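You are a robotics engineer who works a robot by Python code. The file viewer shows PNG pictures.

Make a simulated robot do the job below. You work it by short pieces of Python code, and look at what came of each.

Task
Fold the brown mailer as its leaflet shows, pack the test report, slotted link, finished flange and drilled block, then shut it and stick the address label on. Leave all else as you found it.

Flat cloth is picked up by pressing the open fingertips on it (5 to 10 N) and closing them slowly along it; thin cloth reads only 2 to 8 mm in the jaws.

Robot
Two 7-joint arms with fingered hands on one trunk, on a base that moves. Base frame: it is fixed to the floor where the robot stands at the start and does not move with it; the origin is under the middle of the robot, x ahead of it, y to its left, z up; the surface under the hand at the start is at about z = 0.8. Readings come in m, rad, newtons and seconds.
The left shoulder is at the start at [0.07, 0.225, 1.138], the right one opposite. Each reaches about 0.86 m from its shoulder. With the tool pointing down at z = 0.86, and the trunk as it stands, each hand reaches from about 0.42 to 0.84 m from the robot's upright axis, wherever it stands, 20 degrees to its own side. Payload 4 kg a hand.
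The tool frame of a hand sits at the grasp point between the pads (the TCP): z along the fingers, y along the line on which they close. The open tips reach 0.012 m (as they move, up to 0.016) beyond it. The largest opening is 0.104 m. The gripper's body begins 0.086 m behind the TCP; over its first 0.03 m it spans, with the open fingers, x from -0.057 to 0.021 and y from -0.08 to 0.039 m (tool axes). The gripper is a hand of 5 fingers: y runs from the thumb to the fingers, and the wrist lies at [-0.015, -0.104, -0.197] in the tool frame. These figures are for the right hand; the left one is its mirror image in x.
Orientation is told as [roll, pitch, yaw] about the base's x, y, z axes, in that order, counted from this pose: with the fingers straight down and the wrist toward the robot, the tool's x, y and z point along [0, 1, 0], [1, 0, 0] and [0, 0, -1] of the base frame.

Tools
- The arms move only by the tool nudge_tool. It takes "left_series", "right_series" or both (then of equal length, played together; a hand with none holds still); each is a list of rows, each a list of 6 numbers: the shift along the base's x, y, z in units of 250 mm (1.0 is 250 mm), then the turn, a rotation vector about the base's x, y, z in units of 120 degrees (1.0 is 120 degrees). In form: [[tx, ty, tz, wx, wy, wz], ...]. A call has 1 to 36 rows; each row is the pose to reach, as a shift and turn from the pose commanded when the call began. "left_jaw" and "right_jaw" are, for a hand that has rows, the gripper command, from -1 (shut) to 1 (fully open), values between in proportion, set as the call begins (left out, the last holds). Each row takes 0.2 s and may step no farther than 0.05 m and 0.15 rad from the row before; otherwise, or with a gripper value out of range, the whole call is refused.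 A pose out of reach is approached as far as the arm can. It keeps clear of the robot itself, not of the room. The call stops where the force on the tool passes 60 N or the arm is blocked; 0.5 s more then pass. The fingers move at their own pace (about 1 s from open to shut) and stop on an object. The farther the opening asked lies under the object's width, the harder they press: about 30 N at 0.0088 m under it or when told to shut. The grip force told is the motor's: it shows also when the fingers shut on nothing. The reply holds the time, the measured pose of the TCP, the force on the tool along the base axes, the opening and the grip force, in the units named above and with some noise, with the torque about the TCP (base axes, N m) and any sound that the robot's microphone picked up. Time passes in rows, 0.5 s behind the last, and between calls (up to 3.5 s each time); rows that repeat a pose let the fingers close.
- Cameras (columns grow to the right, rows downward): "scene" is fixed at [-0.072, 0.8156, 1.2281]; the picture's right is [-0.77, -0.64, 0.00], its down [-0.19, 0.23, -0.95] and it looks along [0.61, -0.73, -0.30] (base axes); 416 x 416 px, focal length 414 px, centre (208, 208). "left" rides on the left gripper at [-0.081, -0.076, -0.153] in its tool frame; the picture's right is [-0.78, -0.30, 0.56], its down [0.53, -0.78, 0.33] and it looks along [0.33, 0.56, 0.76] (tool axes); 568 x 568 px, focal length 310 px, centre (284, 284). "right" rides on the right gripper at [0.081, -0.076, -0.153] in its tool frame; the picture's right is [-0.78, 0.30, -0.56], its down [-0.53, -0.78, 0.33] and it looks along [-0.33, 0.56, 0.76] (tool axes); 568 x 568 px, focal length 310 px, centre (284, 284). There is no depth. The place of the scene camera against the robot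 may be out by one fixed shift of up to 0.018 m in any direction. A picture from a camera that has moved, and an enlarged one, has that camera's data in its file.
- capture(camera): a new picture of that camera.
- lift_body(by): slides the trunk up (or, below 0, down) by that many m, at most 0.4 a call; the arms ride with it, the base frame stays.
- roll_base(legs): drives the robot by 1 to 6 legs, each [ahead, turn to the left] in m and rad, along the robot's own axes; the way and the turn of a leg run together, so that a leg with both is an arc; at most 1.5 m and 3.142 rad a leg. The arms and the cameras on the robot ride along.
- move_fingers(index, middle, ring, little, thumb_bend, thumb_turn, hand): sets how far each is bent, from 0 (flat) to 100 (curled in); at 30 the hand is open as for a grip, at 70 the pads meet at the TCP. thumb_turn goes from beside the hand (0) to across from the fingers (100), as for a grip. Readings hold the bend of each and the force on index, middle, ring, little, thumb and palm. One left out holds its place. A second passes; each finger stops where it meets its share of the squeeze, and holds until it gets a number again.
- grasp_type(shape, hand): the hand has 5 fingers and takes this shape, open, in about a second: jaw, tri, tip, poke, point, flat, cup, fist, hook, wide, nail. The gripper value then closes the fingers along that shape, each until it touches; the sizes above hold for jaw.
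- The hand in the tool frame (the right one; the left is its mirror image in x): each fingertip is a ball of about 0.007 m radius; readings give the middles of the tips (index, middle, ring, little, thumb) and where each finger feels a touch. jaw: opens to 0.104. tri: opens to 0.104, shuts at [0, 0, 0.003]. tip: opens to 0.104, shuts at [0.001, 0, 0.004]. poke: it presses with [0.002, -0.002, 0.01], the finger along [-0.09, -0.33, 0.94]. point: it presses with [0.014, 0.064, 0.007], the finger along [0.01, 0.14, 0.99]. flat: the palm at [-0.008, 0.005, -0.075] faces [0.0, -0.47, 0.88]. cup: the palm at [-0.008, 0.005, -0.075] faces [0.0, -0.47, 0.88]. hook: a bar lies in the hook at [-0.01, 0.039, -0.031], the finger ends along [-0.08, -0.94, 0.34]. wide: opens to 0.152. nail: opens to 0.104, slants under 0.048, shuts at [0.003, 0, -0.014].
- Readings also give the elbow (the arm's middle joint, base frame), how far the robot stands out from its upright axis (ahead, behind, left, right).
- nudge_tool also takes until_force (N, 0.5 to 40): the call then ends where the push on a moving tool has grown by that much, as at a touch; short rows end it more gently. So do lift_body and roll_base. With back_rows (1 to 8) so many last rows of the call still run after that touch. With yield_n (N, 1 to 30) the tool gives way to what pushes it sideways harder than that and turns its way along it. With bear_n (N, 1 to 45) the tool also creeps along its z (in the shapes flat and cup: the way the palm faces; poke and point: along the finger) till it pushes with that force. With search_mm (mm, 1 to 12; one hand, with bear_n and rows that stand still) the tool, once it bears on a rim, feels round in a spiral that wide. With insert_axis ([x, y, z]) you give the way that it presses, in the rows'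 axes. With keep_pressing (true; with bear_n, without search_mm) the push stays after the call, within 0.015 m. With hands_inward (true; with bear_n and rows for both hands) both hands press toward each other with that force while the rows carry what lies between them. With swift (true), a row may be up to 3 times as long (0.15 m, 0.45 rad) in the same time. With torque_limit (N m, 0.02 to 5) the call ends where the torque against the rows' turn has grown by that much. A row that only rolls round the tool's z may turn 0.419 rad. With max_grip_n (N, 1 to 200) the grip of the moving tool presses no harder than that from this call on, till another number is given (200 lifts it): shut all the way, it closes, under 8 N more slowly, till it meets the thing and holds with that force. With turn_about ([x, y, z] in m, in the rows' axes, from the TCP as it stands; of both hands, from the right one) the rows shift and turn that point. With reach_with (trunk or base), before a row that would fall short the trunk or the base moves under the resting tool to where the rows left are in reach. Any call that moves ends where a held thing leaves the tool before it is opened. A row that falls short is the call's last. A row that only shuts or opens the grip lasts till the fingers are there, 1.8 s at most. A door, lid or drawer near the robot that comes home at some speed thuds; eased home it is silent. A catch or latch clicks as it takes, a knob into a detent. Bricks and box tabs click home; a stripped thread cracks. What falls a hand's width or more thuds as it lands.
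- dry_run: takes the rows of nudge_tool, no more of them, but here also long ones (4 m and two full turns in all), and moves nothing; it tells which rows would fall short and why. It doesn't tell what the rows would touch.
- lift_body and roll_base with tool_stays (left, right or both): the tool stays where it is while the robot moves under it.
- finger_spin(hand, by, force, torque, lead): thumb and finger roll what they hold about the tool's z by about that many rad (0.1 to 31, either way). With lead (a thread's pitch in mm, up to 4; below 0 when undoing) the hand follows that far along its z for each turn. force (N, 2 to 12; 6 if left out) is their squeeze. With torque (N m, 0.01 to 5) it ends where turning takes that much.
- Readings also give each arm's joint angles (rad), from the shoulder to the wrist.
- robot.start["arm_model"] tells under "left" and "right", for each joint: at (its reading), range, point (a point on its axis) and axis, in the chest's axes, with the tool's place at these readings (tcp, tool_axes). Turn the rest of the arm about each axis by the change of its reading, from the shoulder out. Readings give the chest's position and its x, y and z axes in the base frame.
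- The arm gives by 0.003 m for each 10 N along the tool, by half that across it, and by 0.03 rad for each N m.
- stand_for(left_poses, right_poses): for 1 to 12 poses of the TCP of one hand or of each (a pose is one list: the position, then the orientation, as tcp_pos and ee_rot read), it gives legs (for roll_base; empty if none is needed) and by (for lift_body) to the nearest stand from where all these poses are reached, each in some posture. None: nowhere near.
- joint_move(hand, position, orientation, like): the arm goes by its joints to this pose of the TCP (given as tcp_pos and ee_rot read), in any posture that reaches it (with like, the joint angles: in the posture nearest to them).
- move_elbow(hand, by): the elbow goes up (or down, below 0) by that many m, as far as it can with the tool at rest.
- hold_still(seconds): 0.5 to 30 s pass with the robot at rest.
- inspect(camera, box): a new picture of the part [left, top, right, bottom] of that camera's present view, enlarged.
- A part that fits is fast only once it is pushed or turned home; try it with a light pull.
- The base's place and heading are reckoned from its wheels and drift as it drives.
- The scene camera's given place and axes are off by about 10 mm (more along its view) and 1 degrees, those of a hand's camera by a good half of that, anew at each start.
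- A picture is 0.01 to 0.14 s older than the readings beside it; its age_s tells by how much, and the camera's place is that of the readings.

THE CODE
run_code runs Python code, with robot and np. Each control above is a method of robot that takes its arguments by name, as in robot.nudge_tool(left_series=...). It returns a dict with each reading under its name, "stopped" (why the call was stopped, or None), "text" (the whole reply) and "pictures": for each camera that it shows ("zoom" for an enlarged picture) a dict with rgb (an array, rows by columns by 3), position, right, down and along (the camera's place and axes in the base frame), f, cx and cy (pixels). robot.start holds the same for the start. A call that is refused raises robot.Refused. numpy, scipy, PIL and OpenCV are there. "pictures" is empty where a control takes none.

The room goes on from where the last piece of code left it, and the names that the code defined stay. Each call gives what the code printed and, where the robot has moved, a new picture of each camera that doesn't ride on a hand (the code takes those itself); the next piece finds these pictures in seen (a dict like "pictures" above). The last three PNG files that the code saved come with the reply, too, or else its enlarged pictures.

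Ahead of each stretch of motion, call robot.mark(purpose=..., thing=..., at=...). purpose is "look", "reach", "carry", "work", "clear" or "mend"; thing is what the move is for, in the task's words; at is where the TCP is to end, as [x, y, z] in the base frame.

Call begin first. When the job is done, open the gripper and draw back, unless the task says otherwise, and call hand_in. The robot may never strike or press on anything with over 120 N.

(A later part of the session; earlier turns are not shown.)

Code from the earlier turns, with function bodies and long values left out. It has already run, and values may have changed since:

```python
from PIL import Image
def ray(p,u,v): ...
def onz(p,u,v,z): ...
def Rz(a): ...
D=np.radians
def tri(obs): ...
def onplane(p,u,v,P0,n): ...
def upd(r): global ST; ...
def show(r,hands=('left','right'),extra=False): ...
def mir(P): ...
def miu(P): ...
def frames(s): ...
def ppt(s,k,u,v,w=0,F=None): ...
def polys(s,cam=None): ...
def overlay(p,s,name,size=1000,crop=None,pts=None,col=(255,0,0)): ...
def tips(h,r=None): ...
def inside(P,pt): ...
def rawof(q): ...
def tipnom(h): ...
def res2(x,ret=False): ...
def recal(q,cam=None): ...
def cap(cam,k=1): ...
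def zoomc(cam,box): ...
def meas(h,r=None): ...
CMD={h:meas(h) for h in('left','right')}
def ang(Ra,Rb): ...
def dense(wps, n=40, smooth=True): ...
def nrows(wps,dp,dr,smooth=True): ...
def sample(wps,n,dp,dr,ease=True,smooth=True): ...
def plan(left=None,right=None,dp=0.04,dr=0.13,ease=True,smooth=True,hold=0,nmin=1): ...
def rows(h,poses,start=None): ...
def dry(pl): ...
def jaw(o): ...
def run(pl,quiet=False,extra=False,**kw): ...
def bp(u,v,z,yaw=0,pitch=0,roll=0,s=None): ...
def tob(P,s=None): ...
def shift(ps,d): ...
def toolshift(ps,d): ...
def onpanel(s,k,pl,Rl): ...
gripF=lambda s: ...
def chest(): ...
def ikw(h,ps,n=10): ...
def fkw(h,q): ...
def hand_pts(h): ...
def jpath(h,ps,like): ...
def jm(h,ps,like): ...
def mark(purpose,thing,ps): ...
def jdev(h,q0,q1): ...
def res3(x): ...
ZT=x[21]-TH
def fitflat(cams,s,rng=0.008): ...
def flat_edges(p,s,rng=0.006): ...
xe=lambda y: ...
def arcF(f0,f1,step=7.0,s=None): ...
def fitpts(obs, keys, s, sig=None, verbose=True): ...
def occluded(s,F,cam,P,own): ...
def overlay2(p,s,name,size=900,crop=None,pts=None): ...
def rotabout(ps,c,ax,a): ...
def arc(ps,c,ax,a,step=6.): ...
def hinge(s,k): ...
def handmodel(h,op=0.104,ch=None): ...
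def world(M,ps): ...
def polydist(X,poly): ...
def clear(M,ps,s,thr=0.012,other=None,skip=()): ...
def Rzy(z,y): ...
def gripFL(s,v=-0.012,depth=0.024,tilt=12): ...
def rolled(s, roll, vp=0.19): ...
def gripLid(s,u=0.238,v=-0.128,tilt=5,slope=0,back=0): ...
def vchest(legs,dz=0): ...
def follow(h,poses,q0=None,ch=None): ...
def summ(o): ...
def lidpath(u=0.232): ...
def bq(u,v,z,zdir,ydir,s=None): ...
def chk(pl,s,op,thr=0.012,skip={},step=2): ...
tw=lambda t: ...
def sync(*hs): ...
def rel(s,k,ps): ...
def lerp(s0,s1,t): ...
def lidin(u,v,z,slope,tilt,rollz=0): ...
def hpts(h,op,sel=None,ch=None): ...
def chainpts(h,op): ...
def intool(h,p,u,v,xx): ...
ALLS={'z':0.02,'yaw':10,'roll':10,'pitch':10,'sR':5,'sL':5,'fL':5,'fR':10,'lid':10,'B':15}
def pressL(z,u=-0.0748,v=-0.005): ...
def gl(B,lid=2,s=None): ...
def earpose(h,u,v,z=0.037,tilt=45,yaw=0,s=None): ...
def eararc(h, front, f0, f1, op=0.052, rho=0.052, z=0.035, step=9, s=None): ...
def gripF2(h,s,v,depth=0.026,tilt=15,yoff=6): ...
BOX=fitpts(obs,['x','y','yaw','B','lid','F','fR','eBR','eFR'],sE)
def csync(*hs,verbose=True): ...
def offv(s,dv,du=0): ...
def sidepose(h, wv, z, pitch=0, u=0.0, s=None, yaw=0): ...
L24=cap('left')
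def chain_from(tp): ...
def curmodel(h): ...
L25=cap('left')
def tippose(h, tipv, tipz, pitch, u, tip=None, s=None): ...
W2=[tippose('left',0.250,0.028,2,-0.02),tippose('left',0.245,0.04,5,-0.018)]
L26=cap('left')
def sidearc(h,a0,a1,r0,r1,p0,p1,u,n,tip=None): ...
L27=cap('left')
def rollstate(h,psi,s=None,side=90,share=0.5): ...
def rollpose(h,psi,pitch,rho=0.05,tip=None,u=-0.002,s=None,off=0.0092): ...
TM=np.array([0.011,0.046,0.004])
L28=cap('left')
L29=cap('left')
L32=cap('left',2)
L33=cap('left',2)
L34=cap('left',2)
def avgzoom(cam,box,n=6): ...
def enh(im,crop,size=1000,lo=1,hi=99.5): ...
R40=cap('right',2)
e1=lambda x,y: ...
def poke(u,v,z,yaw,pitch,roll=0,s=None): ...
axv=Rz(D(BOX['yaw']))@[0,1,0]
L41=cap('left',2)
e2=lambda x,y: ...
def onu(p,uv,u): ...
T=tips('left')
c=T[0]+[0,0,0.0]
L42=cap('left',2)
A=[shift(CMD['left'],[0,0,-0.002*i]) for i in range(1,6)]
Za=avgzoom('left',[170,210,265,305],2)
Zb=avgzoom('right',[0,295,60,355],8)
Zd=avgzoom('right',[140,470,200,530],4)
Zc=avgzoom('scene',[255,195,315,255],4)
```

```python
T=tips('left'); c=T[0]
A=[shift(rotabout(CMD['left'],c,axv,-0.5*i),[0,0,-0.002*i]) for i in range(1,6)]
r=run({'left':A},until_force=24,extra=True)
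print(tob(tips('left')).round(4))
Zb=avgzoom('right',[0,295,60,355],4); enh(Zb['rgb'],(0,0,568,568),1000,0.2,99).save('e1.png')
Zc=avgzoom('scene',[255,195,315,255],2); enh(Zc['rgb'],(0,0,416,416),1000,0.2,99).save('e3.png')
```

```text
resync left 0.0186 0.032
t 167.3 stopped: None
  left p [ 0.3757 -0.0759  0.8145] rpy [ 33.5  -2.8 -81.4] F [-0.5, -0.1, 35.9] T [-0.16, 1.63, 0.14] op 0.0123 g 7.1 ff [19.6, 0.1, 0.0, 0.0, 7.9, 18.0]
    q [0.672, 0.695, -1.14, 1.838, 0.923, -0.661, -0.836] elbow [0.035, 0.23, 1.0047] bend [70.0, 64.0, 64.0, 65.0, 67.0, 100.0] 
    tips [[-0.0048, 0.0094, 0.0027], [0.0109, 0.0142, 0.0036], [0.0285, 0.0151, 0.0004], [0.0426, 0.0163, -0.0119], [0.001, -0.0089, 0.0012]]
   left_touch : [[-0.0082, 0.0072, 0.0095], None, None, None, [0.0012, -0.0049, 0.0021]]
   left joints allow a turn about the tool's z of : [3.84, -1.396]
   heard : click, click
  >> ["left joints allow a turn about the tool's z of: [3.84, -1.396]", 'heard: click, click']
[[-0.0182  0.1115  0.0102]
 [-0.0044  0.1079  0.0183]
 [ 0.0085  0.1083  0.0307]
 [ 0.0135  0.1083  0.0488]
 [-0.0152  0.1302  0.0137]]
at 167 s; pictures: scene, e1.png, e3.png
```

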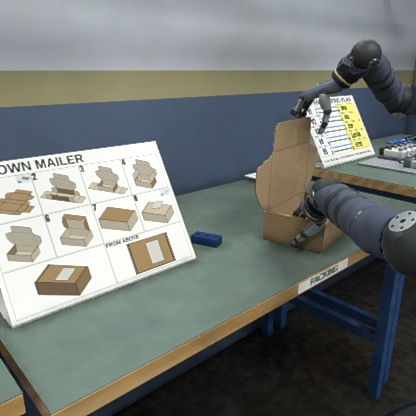

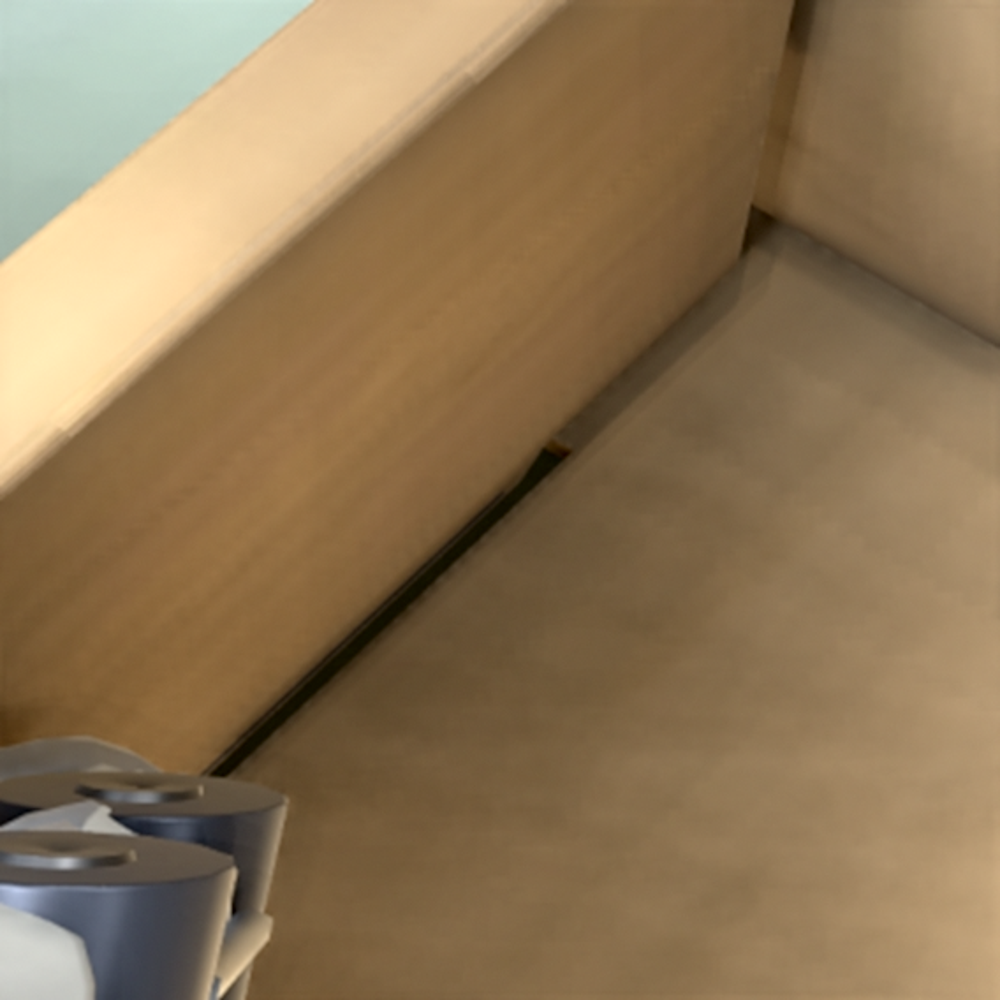

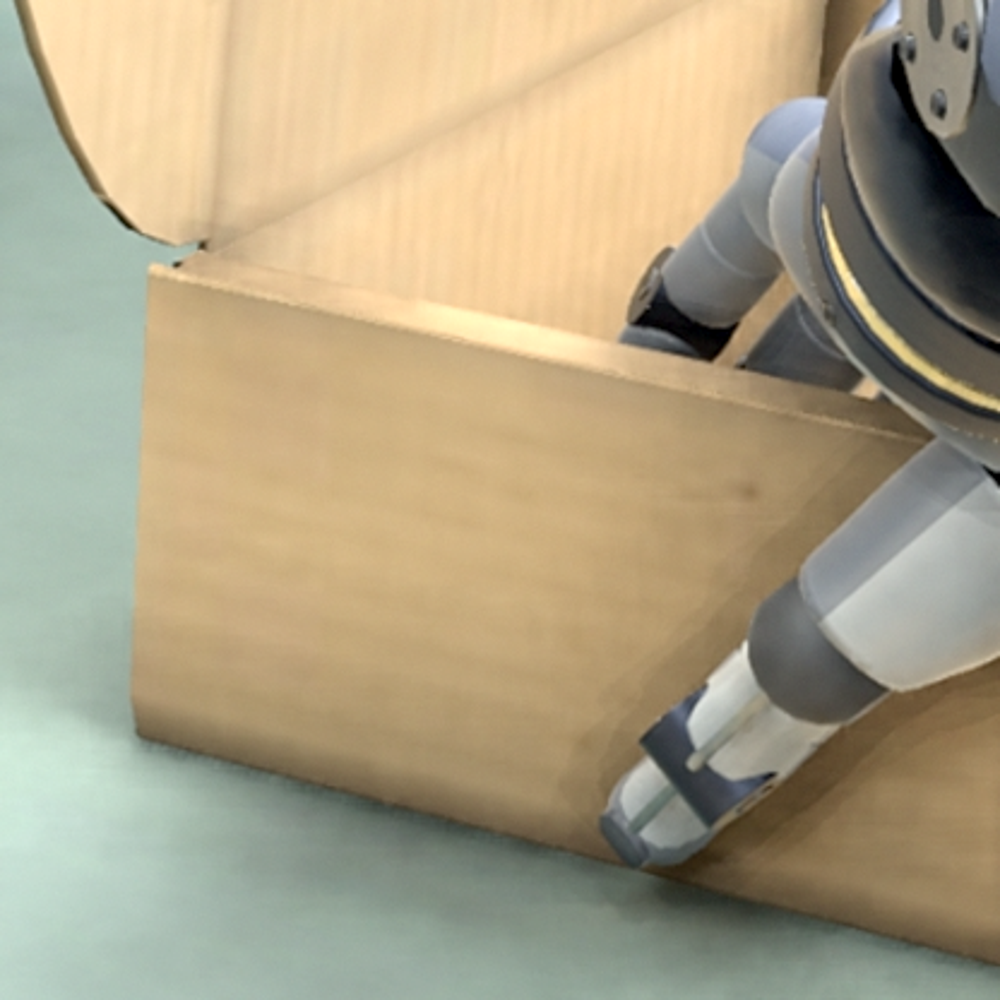

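```python
OB_=dict(BOX,x=0.4033,y=-0.2015,yaw=7.4)
def desc(ps,s=None):
    s=s or BOX; Rb=Rz(D(s['yaw'])); return 'p %s z %s y %s'%(tob(ps[0],s).round(3),(Rb.T@ps[1][:,2]).round(2),(Rb.T@ps[1][:,1]).round(2))
for n in ['holdR','upRr','startL','GR','upG','hook0','hook1']:
    v_=globals()[n]
    try: print(n,desc(v_,OB_))
    except Exception as e: print(n,e,type(v_))
print('TM',TM)
for w in W2: print('W2',desc(w,OB_))
for nm in ['L23','L24','L25','L26','L27','L28','L29']:
    p_=globals()[nm]; Rl_=np.stack([p_['right'],p_['down'],p_['along']],1)
    Ct=np.array([[-0.78,-0.30,0.56],[0.53,-0.78,0.33],[0.33,0.56,0.76]]).T
    Rt=Rl_@np.linalg.inv(Ct); pt_=p_['position']-Rt@[-0.081,-0.076,-0.153]; print(nm,desc((pt_,Rt),OB_))
for nm in ['R23','R24','R25','R26','R27','R28','R29']:
    p_=globals()[nm]; Rl_=np.stack([p_['right'],p_['down'],p_['along']],1)
    Ct=np.array([[-0.78,0.30,-0.56],[-0.53,-0.78,0.33],[-0.33,0.56,0.76]]).T
    Rt=Rl_@np.linalg.inv(Ct); pt_=p_['position']-Rt@[0.081,-0.076,-0.153]; print(nm,desc((pt_,Rt),OB_))
im=np.hstack([np.array(Image.fromarray(np.array(p_['rgb'],np.uint8)).resize((568,568))) for p_ in (L24,L25,L26)])
im2=np.hstack([np.array(Image.fromarray(np.array(p_['rgb'],np.uint8)).resize((568,568))) for p_ in (L27,L28,L29)])
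Image.fromarray(np.vstack([im,im2])).save('old.png')
```

```text
holdR p [-0.084  0.005  0.049] z [ 0.05  0.35 -0.94] y [0.99 0.12 0.1 ]
upRr p [-0.084 -0.003  0.082] z [ 0.05  0.46 -0.89] y [0.99 0.11 0.11]
startL p [-0.026  0.386  0.045] z [ 0.  0. -1.] y [ 0.01 -1.    0.  ]
GR p [-0.084  0.005  0.053] z [ 0.05  0.35 -0.94] y [0.99 0.11 0.09]
upG p [-0.087 -0.021  0.123] z [ 0.05  0.35 -0.94] y [0.99 0.11 0.09]
hook0 p [ 0.118 -0.035  0.277] z [ 0.14  0.   -0.99] y [0.99 0.   0.14]
hook1 p [ 0.041 -0.035  0.279] z [ 0.1   0.   -0.99] y [0.99 0.   0.1 ]
TM [0.011 0.046 0.004]
W2 p [-0.036  0.357  0.004] z [ 0.   -0.03 -1.  ] y [ 0.01 -1.    0.03]
W2 p [-0.034  0.35   0.011] z [ 0.   -0.09 -1.  ] y [ 0.01 -1.    0.09]
L23 p [-0.023  0.391  0.048] z [ 0.01  0.   -1.  ] y [ 0.   -0.99 -0.  ]
L24 p [-0.023  0.391  0.048] z [ 0.01  0.   -1.  ] y [ 0.   -0.99 -0.  ]
L25 p [-0.024  0.41   0.006] z [ 0.01 -0.   -1.  ] y [ 0.01 -0.99  0.  ]
L26 p [-0.031  0.358  0.014] z [ 0.   -0.08 -1.  ] y [ 0.01 -0.99  0.08]
L27 p [-0.021  0.246  0.107] z [ 0.   -0.14 -0.99] y [ 0.01 -0.98  0.14]
L28 p [-0.014  0.123  0.077] z [ 0.02 -0.4  -0.92] y [ 0.01 -0.91  0.4 ]
L29 p [-0.012  0.114  0.059] z [ 0.03 -0.03 -1.  ] y [ 0.   -0.99  0.03]
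R23 p [-0.086 -0.     0.051] z [ 0.05  0.34 -0.94] y [0.98 0.13 0.1 ]
R24 p [-0.086 -0.     0.051] z [ 0.05  0.34 -0.94] y [0.98 0.13 0.1 ]
R25 p [-0.087 -0.008  0.082] z [ 0.05  0.45 -0.89] y [0.98 0.12 0.11]
R26 p [-0.087 -0.001  0.051] z [ 0.06  0.35 -0.94] y [0.98 0.13 0.11]
R27 p [-0.087 -0.     0.051] z [ 0.06  0.35 -0.94] y [0.98 0.13 0.11]
R28 p [-0.087 -0.     0.052] z [ 0.06  0.35 -0.94] y [0.98 0.13 0.11]
R29 p [-0.086  0.     0.051] z [ 0.06  0.35 -0.94] y [0.98 0.13 0.11]
at 167 s; pictures: old.png
```

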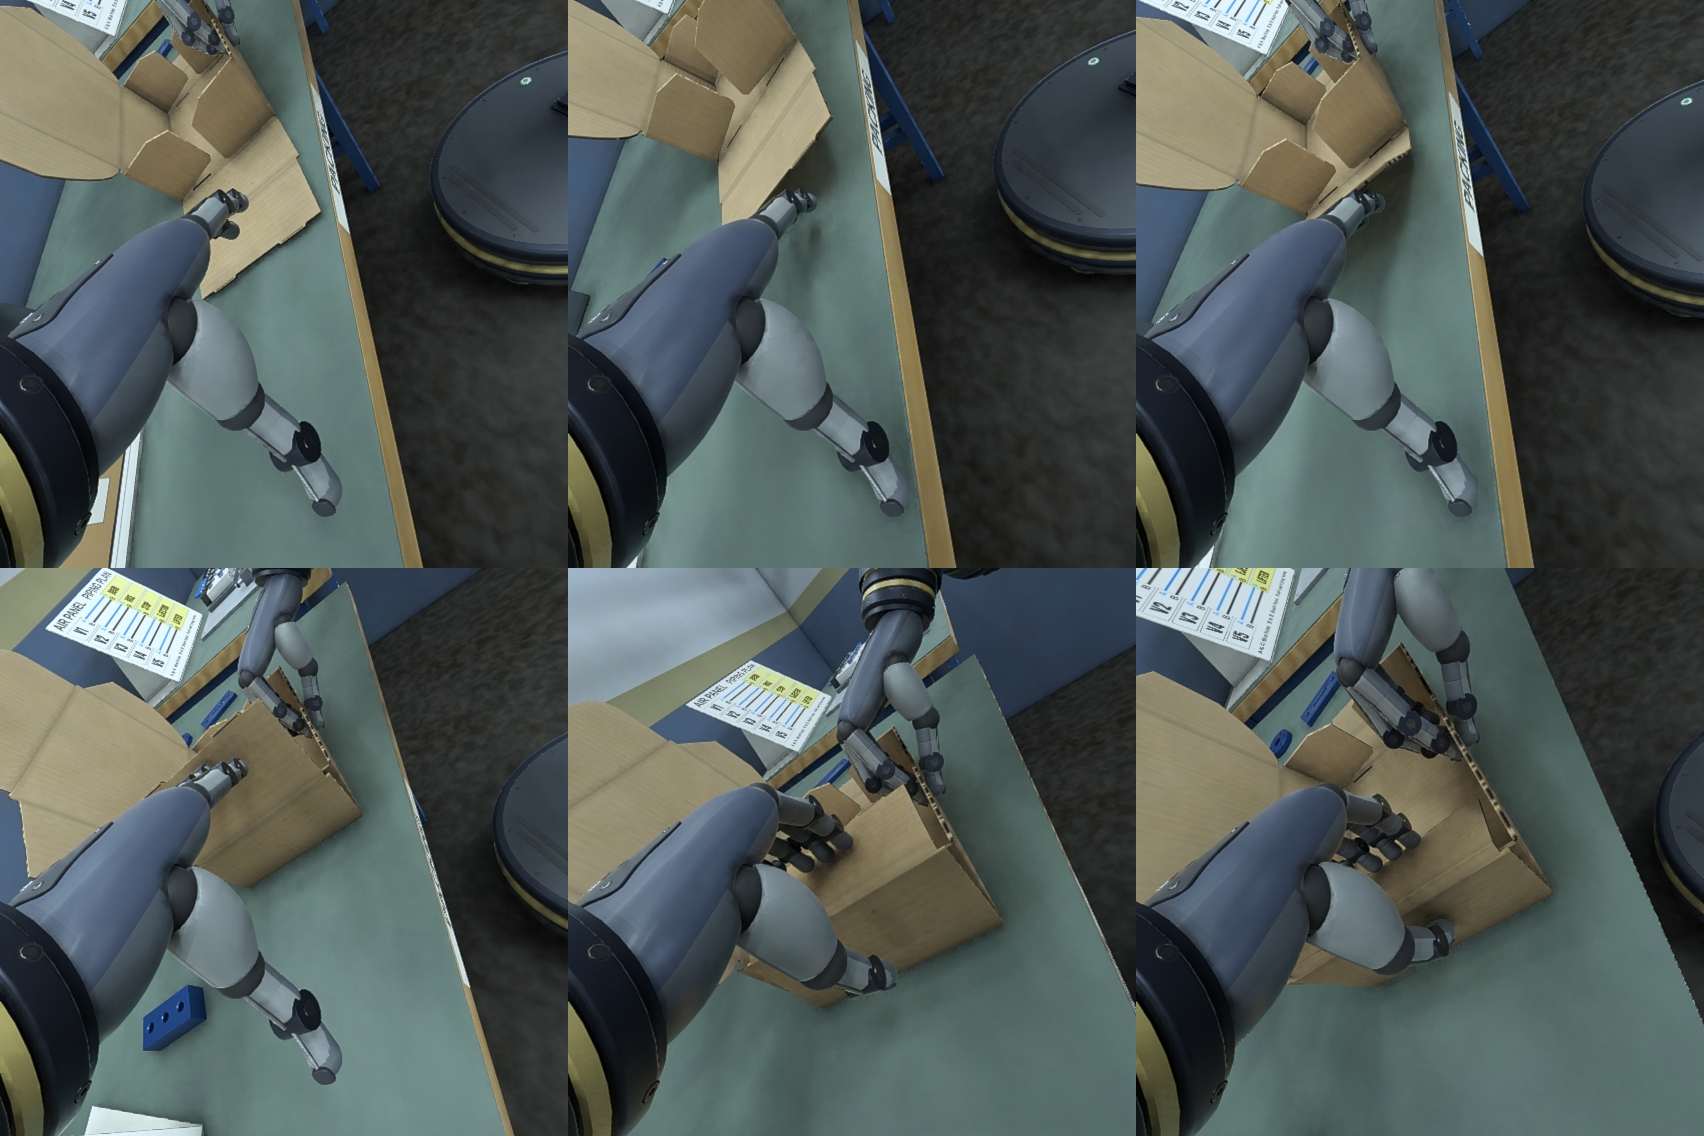

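```python
R43=cap('right',2)
LK=np.array([onz(R40,*uv,0.808) for uv in [(664,858),(706,858),(723,995),(678,999)]]); print('link',LK.round(4),tob(LK).round(3))
# neighbour bench near corner, own bench front right corner
for nm,ob in [('own corner',[(L32,(748,43)),(L33,(735,7))]),('nb corner top',[(L32,(700,0))]),('sign corner',[(L32,(365,272)),(L41,(286,169)),(L42,(317,186))]),('sign corner2',[(L32,(422,132)),(L34,(255,0))])]:
    if len(ob)>1: P,e=tri(ob); print(nm,P.round(3),tob(P).round(3),np.round(e,4))
for uv in [(700,0),(325,325),(500,170)]: P=onz(L32,*uv,0.87); print('nb edge',P.round(3),tob(P).round(3))
P=onz(L32,748,43,ZT); print('own corner',P.round(3),tob(P).round(3))
P=onz(L32,420,182,0.875); print('plate corner',P.round(3),tob(P).round(3))
P=onz(L32,615,5,0.875); print('plate corner2',P.round(3),tob(P).round(3))
for uv in [(830,830),(790,1050)]: P=onz(R40,*uv,ZT); print('own right edge',P.round(3),tob(P).round(3))
for uv in [(868,880),(845,1130)]: P=onz(R40,*uv,0.87); print('nb edge R',P.round(3),tob(P).round(3))
Image.fromarray(R43['rgb']).save('R43.png')
```

```text
link [[ 0.5607 -0.5106  0.808 ]
 [ 0.5848 -0.556   0.808 ]
 [ 0.4952 -0.6015  0.808 ]
 [ 0.4735 -0.5558  0.808 ]] [[ 0.128 -0.329  0.008]
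 [ 0.148 -0.376  0.008]
 [ 0.054 -0.413  0.008]
 [ 0.037 -0.366  0.008]]
own corner [ 0.192 -0.627  0.806] [-0.25  -0.411  0.006] [0.0004 0.0004]
sign corner [ 0.621 -0.731  0.856] [ 0.167 -0.553  0.056] [0.001  0.002  0.0011]
sign corner2 [ 0.314 -0.116  0.988] [-0.081  0.087  0.188] [0.0023 0.0023]
nb edge [ 0.22  -0.556  0.87 ] [-0.216 -0.343  0.07 ]
nb edge [ 0.644 -0.619  0.87 ] [ 0.201 -0.444  0.07 ]
nb edge [ 0.402 -0.591  0.87 ] [-0.037 -0.395  0.07 ]
own corner [ 0.19  -0.646  0.8  ] [-0.254 -0.429  0.   ]
plate corner [ 0.515 -0.771  0.875] [ 0.058 -0.584  0.075]
plate corner2 [ 0.263 -0.714  0.875] [-0.187 -0.504  0.075]
own right edge [ 0.71  -0.731  0.8  ] [ 0.256 -0.562  0.   ]
own right edge [ 0.492 -0.696  0.8  ] [ 0.042 -0.507  0.   ]
nb edge R [ 0.633 -0.695  0.87 ] [ 0.182 -0.519  0.07 ]
nb edge R [ 0.443 -0.674  0.87 ] [-0.004 -0.48   0.07 ]
at 167 s; pictures: R43.png
```

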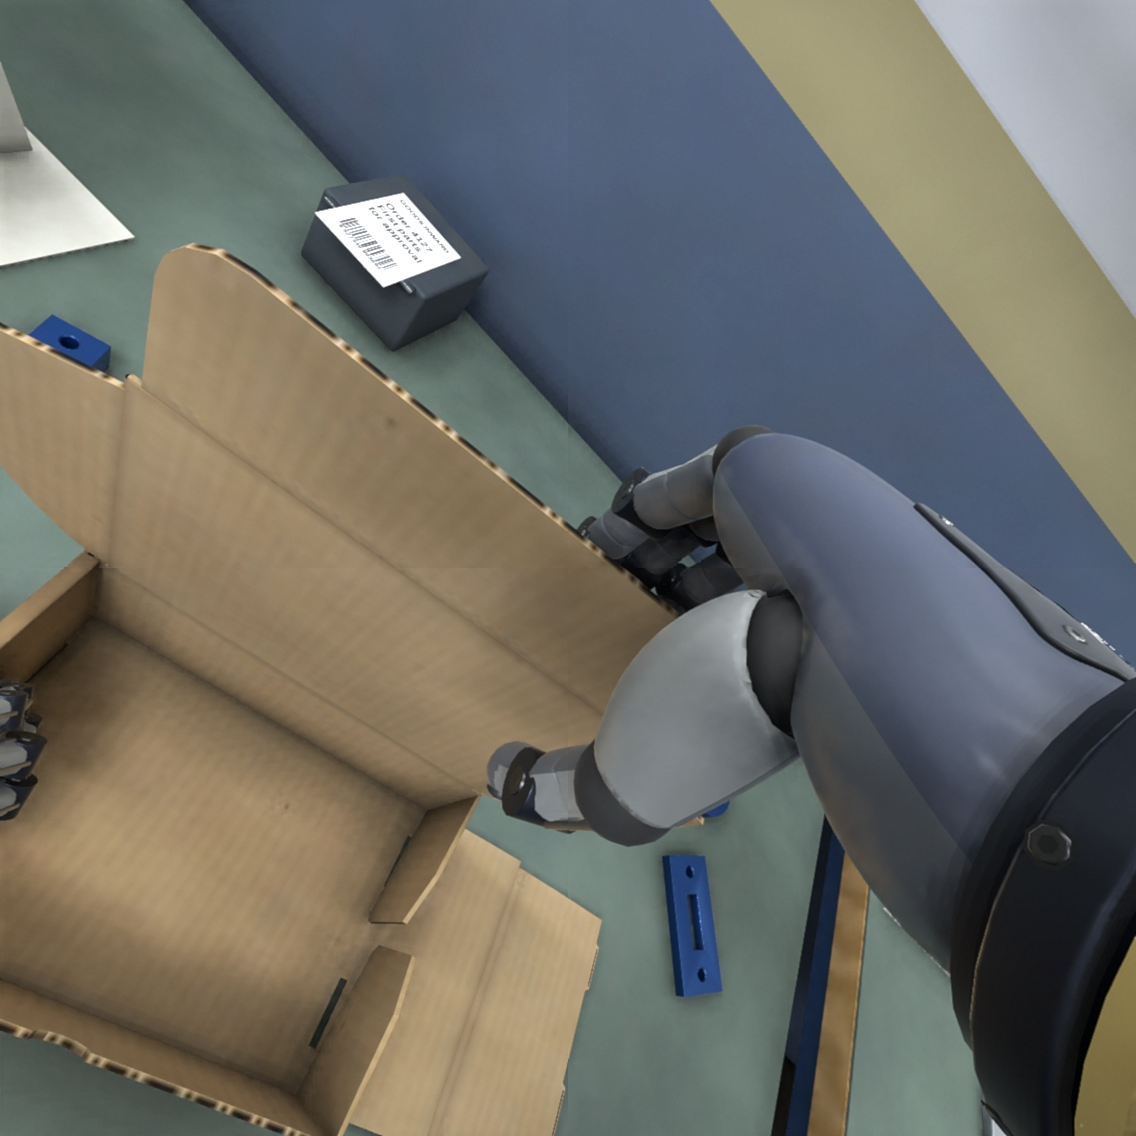

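```python
BOX.update(pL=88,iL=92,sL=90,F=85.5,B=88)
csync('left','right')
mL=meas('left')
GL=gripF2('left',dict(BOX,F=86),0.004,depth=0.026,tilt=20,yoff=6); print(desc(GL))
def rel_pose(ps,du,dv,dz): return shift(ps,Rz(D(BOX['yaw']))@[du,dv,dz])
axv=Rz(D(BOX['yaw']))@[0,1,0]; axu=Rz(D(BOX['yaw']))@[1,0,0]
l1=rel_pose(mL,0,0,0.012)
l2=rel_pose(rotabout(mL,mL[0],axv,8),-0.004,0,0.06)
l3=bp(-0.035,0.112,0.108,-75,0,0); l3=rotabout(l3,l3[0],axv,-15)
l4=rel_pose(GL,0.012,0.045,0.066); l4=(l4[0],Rz(D(-22))@l4[1])
l5=rel_pose(GL,0,0.012,0.040)
WL=[l1,l2,l3,l4,l5,GL]
startR=sidepose('right',0.386,0.05,0,-0.030)
r1=rel_pose(CMD['right'],0.004,-0.01,0.042)
r2=bp(0.0,-0.17,0.315,30,-3); r3=bp(-0.028,-0.33,0.19,72,0)
WR=[r1,r2,r3,startR]
pl=plan(left=WL,right=WR,dp=0.042,dr=0.13)
chk(pl,BOX,{'left':0.04,'right':0.06},thr=0.008)
dry(pl)
```

```text
cmd-meas left [ -0.3   4.2 -17.8] [-0.1 -0.8 -0.6]
  cmd-meas right [ 4.2  2.2 -2.2] [-0.5  0.5 -0.2]
p [-0.08   0.004  0.053] z [ 0.03 -0.35 -0.94] y [ 0.99 -0.1   0.07]
   left 0 table:idxtip 4, base:idxtip 2, F:palm 1, eFL:palm -4, sL:palm -4, pL:palm -10, iL:palm -10
left 18 rows ('margin 0.37 err 0.0000 step 0.20', array([ 0.66,  0.7 , -1.13,  1.84,  0.92, -0.66, -0.85]), array([ 0.63,  0.42, -1.21,  2.05,  0.24, -1.24,  1.26]))
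   right 0 tk:mid2 -7
right 18 rows ('margin 0.33 err 0.0000 step 0.25', array([ 1.54,  0.65, -1.29,  2.  ,  0.92, -1.68,  1.31]), array([ 0.67,  1.32, -0.95,  1.38,  2.1 , -1.26, -1.64]))
every row is in reach
left fingertips at the last pose, as now bent (base frame): [[0.332, -0.204, 0.852], [0.338, -0.189, 0.848], [0.339, -0.172, 0.845], [0.34, -0.154, 0.851], [0.313, -0.198, 0.85]]
right fingertips at the last pose, as now bent (base frame): [[0.401, -0.55, 0.846], [0.417, -0.549, 0.846], [0.432, -0.547, 0.85], [0.448, -0.544, 0.862], [0.412, -0.615, 0.847]]
at 167 s; pictures: scene
```

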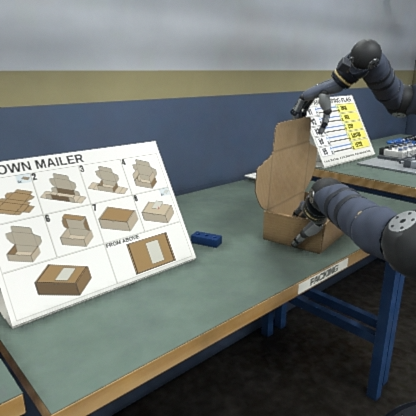

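```python
mark('reach','brown mailer: front wall (left hand) and right side panel (right hand)',startR)
pl['left']=[rel_pose(CMD['left'],0,0,0.012)]+pl['left'][1:]; 
print([round(tob(p_[0])[2],3) for p_ in pl['left']])
pl['left']=pl['left'][:1]+[rel_pose(mL,0,0,0.008)]+[p_ for p_ in pl['left'][1:]]
pl['right']=pl['right']+[pl['right'][-1]]
for i in range(2,4):
    if tob(pl['left'][i][0])[2]<tob(pl['left'][i-1][0])[2]+0.01: pl['left'][i]=(np.r_[pl['left'][i][0][:2],pl['left'][i-1][0][2]+0.012],pl['left'][i][1])
print([round(tob(p_[0])[2],3) for p_ in pl['left']])
r=run(pl,left_jaw=-0.25,right_jaw=jaw(0.08),max_grip_n=200,extra=True)
L44=cap('left',2); R44=cap('right',2)
Image.fromarray(L44['rgb']).save('L44.png'); Image.fromarray(R44['rgb']).save('R44.png')
```

```text
[np.float64(0.009), np.float64(0.056), np.float64(0.086), np.float64(0.102), np.float64(0.109), np.float64(0.111), np.float64(0.114), np.float64(0.115), np.float64(0.117), np.float64(0.118), np.float64(0.118), np.float64(0.119), np.float64(0.119), np.float64(0.116), np.float64(0.11), np.float64(0.095), np.float64(0.067), np.float64(0.053)]
[np.float64(0.009), np.float64(0.023), np.float64(0.056), np.float64(0.086), np.float64(0.102), np.float64(0.109), np.float64(0.111), np.float64(0.114), np.float64(0.115), np.float64(0.117), np.float64(0.118), np.float64(0.118), np.float64(0.119), np.float64(0.119), np.float64(0.116), np.float64(0.11), np.float64(0.095), np.float64(0.067), np.float64(0.053)]
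  err left [-1.4 -0.3  0.1] 1.1
  err right [-1.3 -0.7  0.7] 0.5
t 172.2 stopped: None
  left p [ 0.3212 -0.1989  0.8531] rpy [-19.1  -3.6  -1.3] F [0.7, -0.2, -0.1] T [0.02, 0.01, -0.02] op 0.0554 g 0.1 ff [0.0, 0.1, 0.0, 0.0, 0.1, 0.0]
    q [0.485, 0.349, -1.058, 2.046, 0.201, -1.281, 1.087] elbow [0.0448, 0.1272, 0.9372] bend [49.0, 48.0, 48.0, 48.0, 50.0, 100.0] 
    tips [[-0.0057, 0.0349, 0.0041], [0.0109, 0.0348, 0.0039], [0.0282, 0.036, -0.0003], [0.0429, 0.0375, -0.0117], [0.0005, -0.0369, 0.003]]
  right p [ 0.4076 -0.583   0.8506] rpy [ 0.5 -0.2 95.3] F [0.7, 0.1, -0.4] T [0.0, 0.04, 0.01] op 0.0808 g 0.0 ff [0.0, 0.1, 0.0, 0.1, 0.1, 0.0]
    q [0.562, 1.295, -0.801, 1.372, 2.053, -1.3, -1.628] elbow [0.1381, -0.7307, 1.1293] bend [39.0, 39.0, 39.0, 39.0, 39.0, 99.0] 
    tips [[0.006, 0.046, 0.0038], [-0.0109, 0.0466, 0.0038], [-0.0282, 0.0467, -0.0001], [-0.0427, 0.0483, -0.0144], [-0.0002, -0.0478, 0.0029]]
   left joints allow a turn about the tool's z of : [4.014, -1.047]
   right joints allow a turn about the tool's z of : [0.873, -1.745]
  >> ["left joints allow a turn about the tool's z of: [4.014, -1.047]", "right joints allow a turn about the tool's z of: [0.873, -1.745]"]
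at 172 s; pictures: scene, L44.png, R44.png
```

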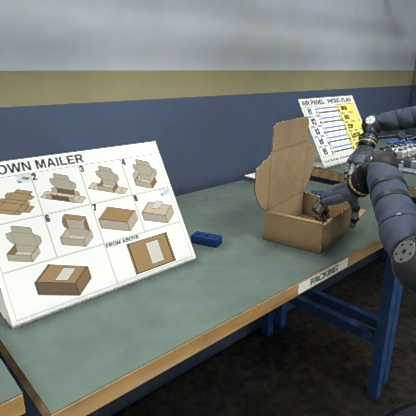

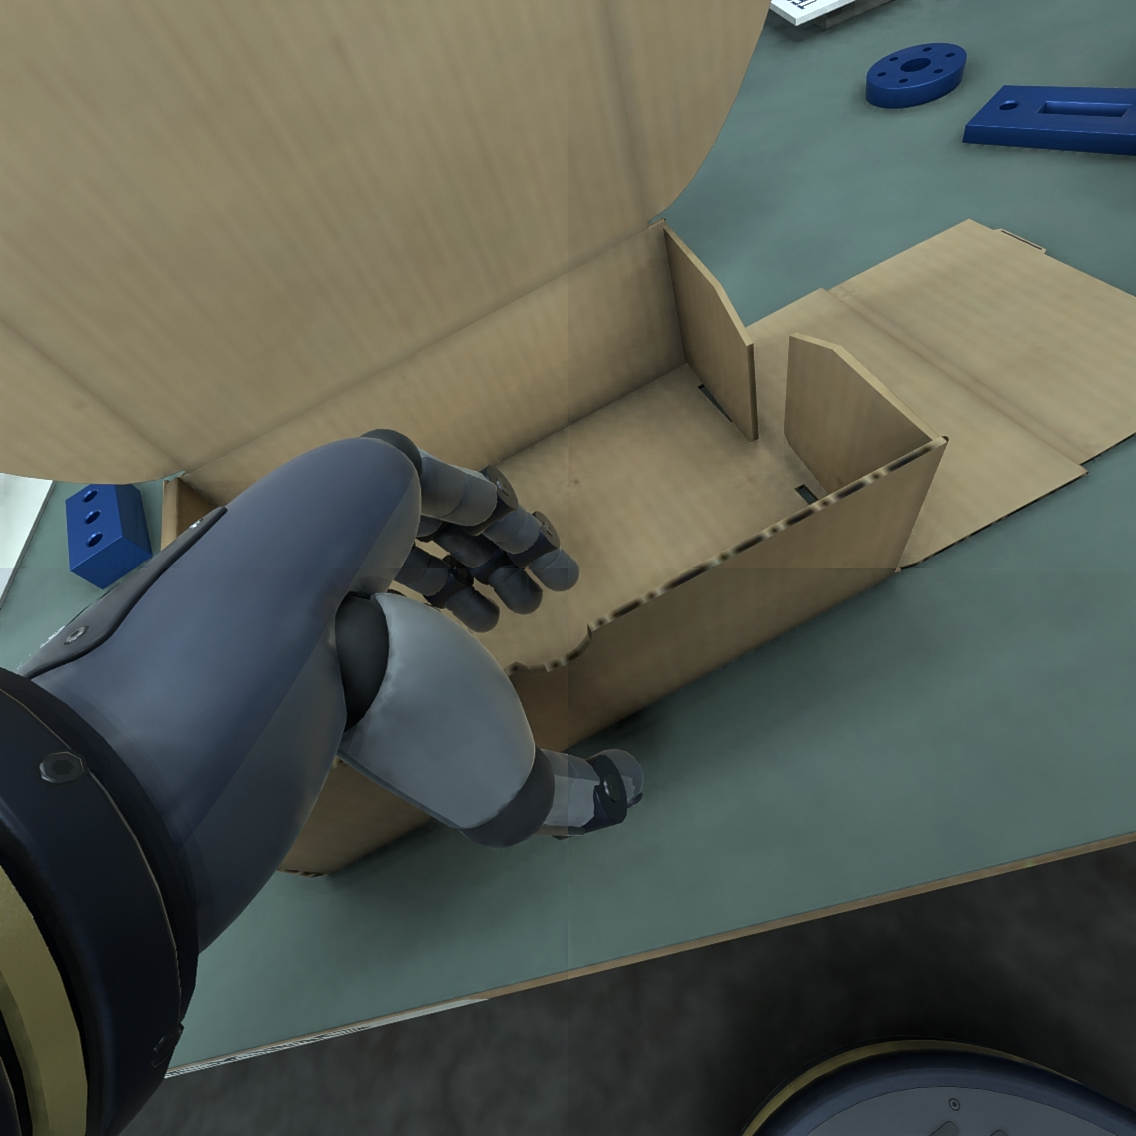

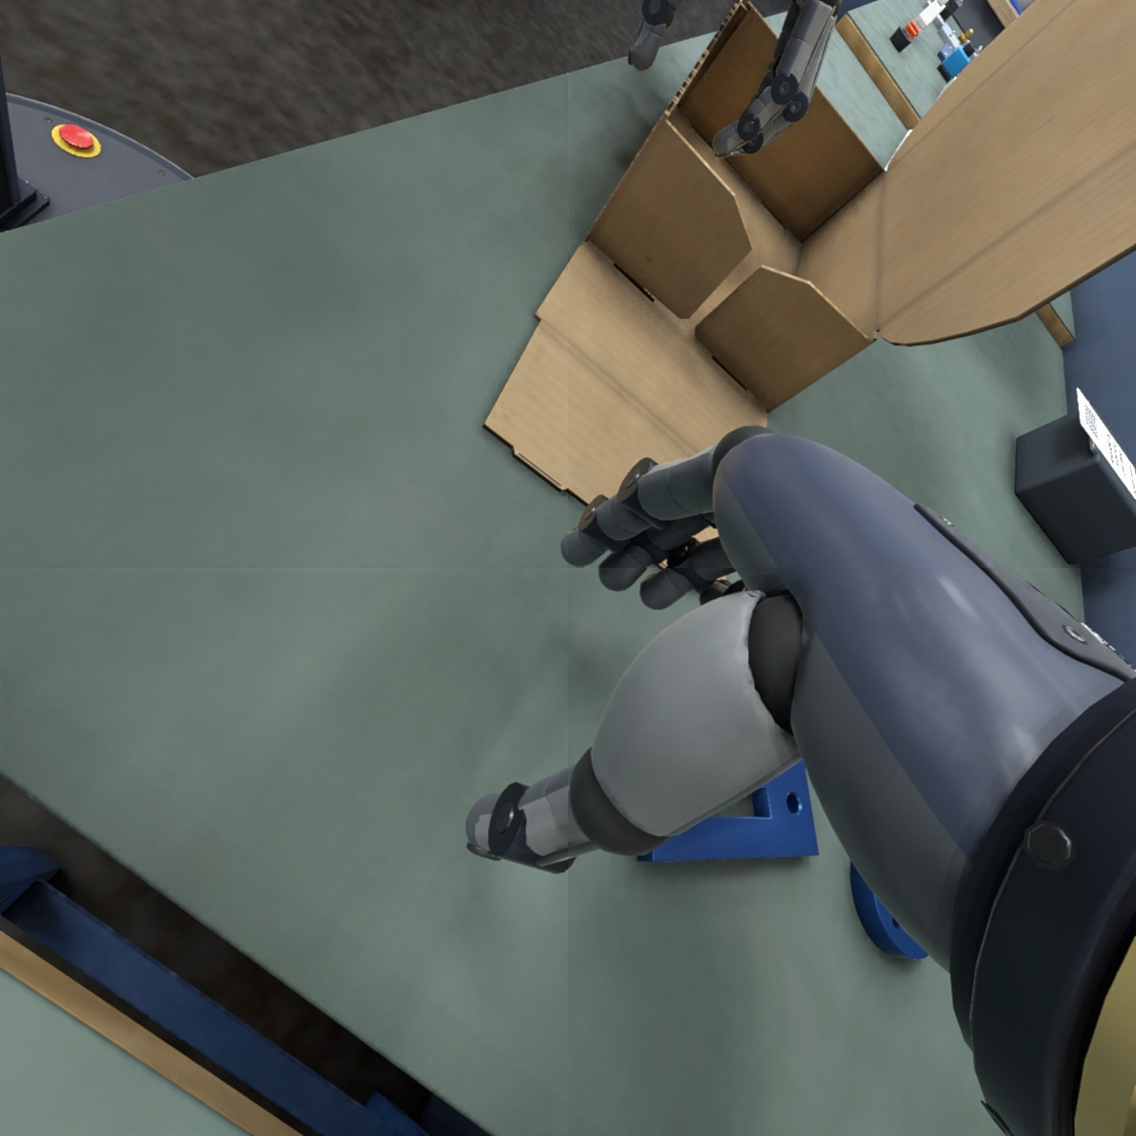

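```python
obs=[(L44,('iR',0.0732,-0.2839),(968,220)),(L44,('sR',0.0801,-0.2013),(822,289)),(L44,('sR',-0.0801,-0.2013),(1087,470)),(L44,('F',-0.1568,-0.1204),(946,439)),(L44,('B',0.1568,-0.1204),(664,222)),
(L44,('base',-0.0788,-0.122),(898,570)),(L44,('eBR',0.139,-0.1945),(751,346)),(L44,('eFR',-0.139,-0.1945),(794,337)),(L44,('base',-0.0788,0.122,-0.001),(330,877)),
(R44,('iR',-0.0732,-0.2839),(484,425)),(R44,('sR',-0.0801,-0.2013),(536,316)),(R44,('base',-0.0788,-0.122),(586,240)),(R44,('base',0.0788,-0.122),(767,411)),(R44,('B',0.1568,-0.1204),(876,338)),(R44,('F',-0.1568,-0.1204),(667,115)),
(R44,('eBR',0.139,-0.1945),(763,267)),(R44,('eFR',-0.139,-0.1945),(751,248)),(R44,('B',0.1568,0.1204),(885,171))]
s44=fitpts(obs,['x','y','yaw','F','B','eFR','eBR'],BOX,sig=ALLS); BOX.update(s44)
print(desc(meas('left')),desc(meas('right')))
for nm,ob in [('link hole',[(L44,(1009,104)),(R44,(794,803)),(R40,(690,874))])]:
    P,e=tri(ob); print(nm,P.round(4),np.round(e,4))
for uv in [(0,915),(300,1130)]: print('nb edge @0.85',tob(onz(R44,*uv,0.85)).round(3))
mark('reach','brown mailer: right side panel',sidepose('right',0.41,0.008,0,-0.03))
r=robot.move_fingers(index=0,middle=0,ring=0,little=0,thumb_bend=8,hand='right'); show(r,('right',),True)
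print(tob(tips('right')).round(4))
R45=cap('right',2); Image.fromarray(R45['rgb']).save('R45.png')
```

```text
{'x': 0.3985, 'y': -0.1919, 'yaw': 4.6, 'F': 85.2, 'B': 90.9, 'eFR': 86.3, 'eBR': 93.5} res mm [1.1 0.9 2.7 1.2 1.1 1.9 0.4 0.7 4.1 0.9 0.8 2.9 2.9 0.9 0.8 0.5 2.  0.2]
p [-0.078 -0.001  0.053] z [ 0.03 -0.33 -0.94] y [ 0.99 -0.1   0.06] p [-0.022 -0.391  0.051] z [-0.01  0.   -1.  ] y [-0.01  1.    0.  ]
link hole [ 0.5619 -0.5406  0.8089] [0.0003 0.0009 0.0007]
nb edge @0.85 [-0.105 -0.489  0.05 ]
nb edge @0.85 [-0.039 -0.504  0.05 ]
t 173.5 stopped: None
  right p [ 0.4075 -0.5831  0.8505] rpy [ 0.5 -0.2 95.3] F [0.0, 1.5, -0.4] T [0.0, 0.01, 0.04] op 0.1487 g 0.0 ff [0.1, 0.0, 0.0, 0.0, 0.0, 0.0]
    q [0.562, 1.295, -0.801, 1.372, 2.053, -1.3, -1.628] elbow [0.1381, -0.7307, 1.1293] bend [7.0, 8.0, 5.0, 26.0, 4.0, 100.0] 
    tips [[0.0111, 0.0883, -0.0141], [-0.0103, 0.0961, -0.0121], [-0.0322, 0.0932, -0.0199], [-0.048, 0.0586, -0.0202], [-0.0042, -0.0752, -0.0059]]
[[-0.0344 -0.3025  0.0651]
 [-0.0131 -0.2945  0.063 ]
 [ 0.0089 -0.2971  0.0706]
 [ 0.0251 -0.3316  0.0706]
 [-0.0172 -0.4658  0.0562]]
at 173 s; pictures: scene, R45.png
```

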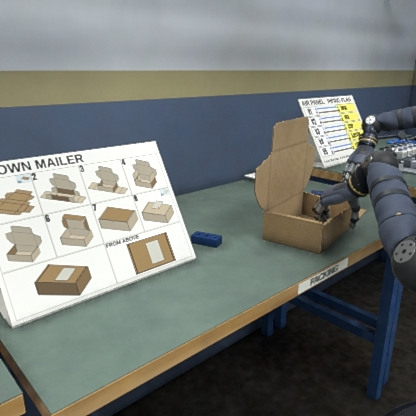

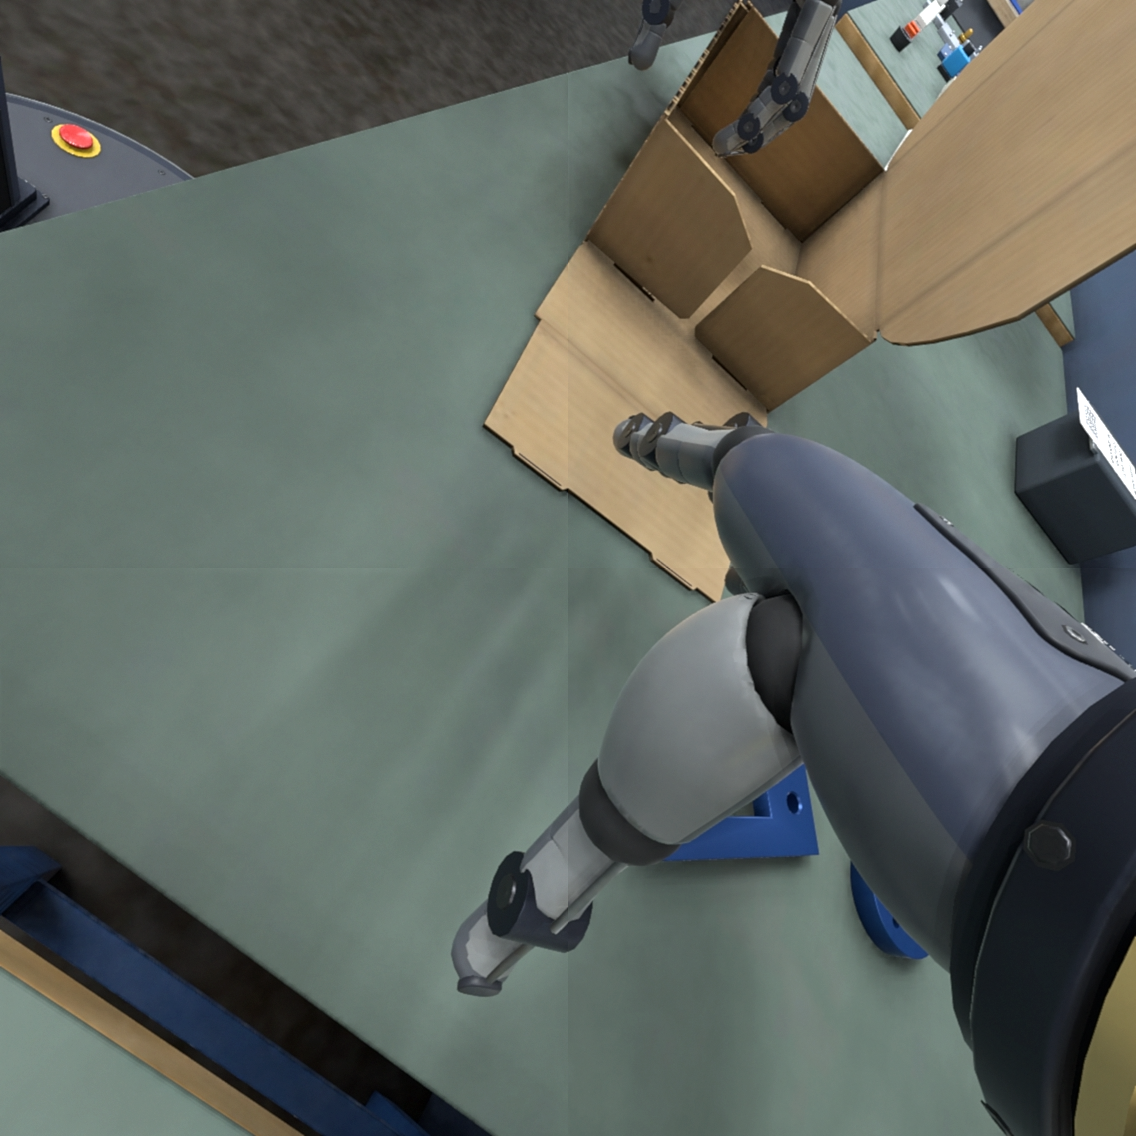

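```python
def lineplane(p,a,b):
    n=np.cross(ray(p,*a),ray(p,*b)); n/=np.linalg.norm(n); return n,n@p['position']
P=[lineplane(R44,(0,945),(255,1136)),lineplane(R40,(868,880),(845,1130)),lineplane(L32,(325,322),(690,0))]
for x in (0.3,0.4,0.5,0.6):
    A=np.array([n[1:] for n,d in P]); b=np.array([d-n[0]*x for n,d in P]); s,res_,_,_=np.linalg.lstsq(A,b,rcond=None); print(x,s.round(3),(A@s-b).round(4),tob([x,*s]).round(3))
print(robot.dry_run(right_series=[[0]*6])['text'])
```

```text
0.3 [-0.686  0.848] [ 0.0006  0.0013 -0.001 ] [-0.138 -0.484  0.048]
0.4 [-0.702  0.846] [ 0.  0. -0.] [-0.039 -0.509  0.046]
0.5 [-0.718  0.844] [-0.0005 -0.0013  0.001 ] [ 0.059 -0.533  0.044]
0.6 [-0.735  0.842] [-0.0011 -0.0026  0.002 ] [ 0.157 -0.557  0.042]
every row is in reach
right fingertips at the last pose, as now bent (base frame): [[0.389, -0.496, 0.866], [0.41, -0.486, 0.862], [0.432, -0.487, 0.87], [0.451, -0.519, 0.87], [0.42, -0.657, 0.856]]
at 173 s; pictures: scene
```

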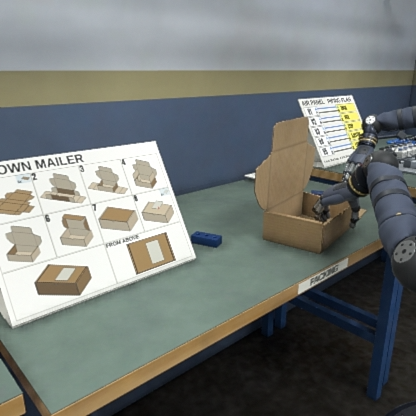

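```python
csync('left','right')
axv=Rz(D(BOX['yaw']))@[0,1,0]; axu=Rz(D(BOX['yaw']))@[1,0,0]
GL=gripF2('left',dict(BOX,F=88),0.0,depth=0.026,tilt=20,yoff=6); print(desc(GL))
piv=ppt(BOX,'base',0,0.122,-0.001)
upL=rotabout(GL,piv,axu,-9); print(desc(upL))
TMR=np.array([-0.0103,0.097,-0.012])
lowR=tippose('right',0.303,0.0145,-3,-0.015,TMR); print(desc(lowR))
MR=curmodel('right'); print(clear(MR,lowR,BOX,0.01))
a=plan(left=[GL],right=[lowR],dp=0.012,nmin=4,ease=False)
pl={'left':a['left']+arc(GL,piv,axu,-9,step=3),'right':a['right']+[lowR]*3}
mark('work','brown mailer: tilt it to get under the right side panel',upL)
r=run(pl,left_jaw=-1,extra=True)
print(tob(tips('right')).round(4))
L46=cap('left',2); R46=cap('right',2)
Image.fromarray(L46['rgb']).save('L46.png'); Image.fromarray(R46['rgb']).save('R46.png')
```

```text
cmd-meas left [1.8 0.3 0. ] [0.2 0.2 0.3]
  cmd-meas right [ 1.   0.6 -0. ] [-0.1  0.5  0.2]
p [-0.079 -0.     0.053] z [-0.   -0.34 -0.94] y [ 0.99 -0.1   0.03]
p [-0.079  0.01   0.072] z [-0.   -0.49 -0.87] y [ 0.99 -0.1   0.05]
p [-0.025 -0.4    0.008] z [-0.   -0.05 -1.  ] y [ 0.    1.   -0.05]
table:midtip 8
  err left [-0.4  0.8 -0.3] 0.3
  err right [ 0.4 -0.  -0. ] 0.5
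t 175.4 stopped: None
  left p [ 0.3189 -0.1877  0.8712] rpy [-28.8  -2.9  -1.3] F [-0.1, 0.6, -0.3] T [-0.01, -0.01, 0.02] op 0.0076 g 0.0 ff [0.0, 0.0, 0.0, 0.0, 0.0, 0.0]
    q [0.461, 0.443, -0.974, 2.098, 0.36, -1.145, 1.103] elbow [0.0256, 0.1573, 0.938] bend [70.0, 70.0, 69.0, 69.0, 64.0, 100.0] 
    tips [[-0.0057, 0.006, 0.0041], [0.0112, 0.0067, 0.0042], [0.0275, 0.0091, -0.0002], [0.0424, 0.0115, -0.0118], [0.0, -0.016, 0.0026]]
  right p [ 0.4058 -0.5932  0.8075] rpy [-0.5  2.9 94.8] F [-0.1, 1.5, 1.0] T [0.0, 0.03, -0.05] op 0.1578 g 0.1 ff [0.0, 0.0, 0.0, 0.0, 0.0, 0.0]
    q [0.51, 1.269, -0.819, 1.344, 2.0, -1.22, -1.665] elbow [0.1356, -0.7297, 1.1178] bend [0.0, 0.0, 0.0, 0.0, 12.0, 100.0] 
    tips [[0.0121, 0.0959, -0.0248], [-0.01, 0.1066, -0.0193], [-0.0321, 0.0972, -0.0237], [-0.0537, 0.0781, -0.0379], [-0.0042, -0.0752, -0.0059]]
   left joints allow a turn about the tool's z of : [0.873, -1.047]
   right joints allow a turn about the tool's z of : [0.873, -1.92]
  >> ["left joints allow a turn about the tool's z of: [0.873, -1.047]", "right joints allow a turn about the tool's z of: [0.873, -1.92]"]
[[-0.0374 -0.3036  0.0275]
 [-0.0153 -0.2931  0.0216]
 [ 0.0068 -0.3022  0.0267]
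 [ 0.0283 -0.3205  0.042 ]
 [-0.0205 -0.4754  0.0173]]
at 176 s; pictures: scene, L46.png, R46.png
```

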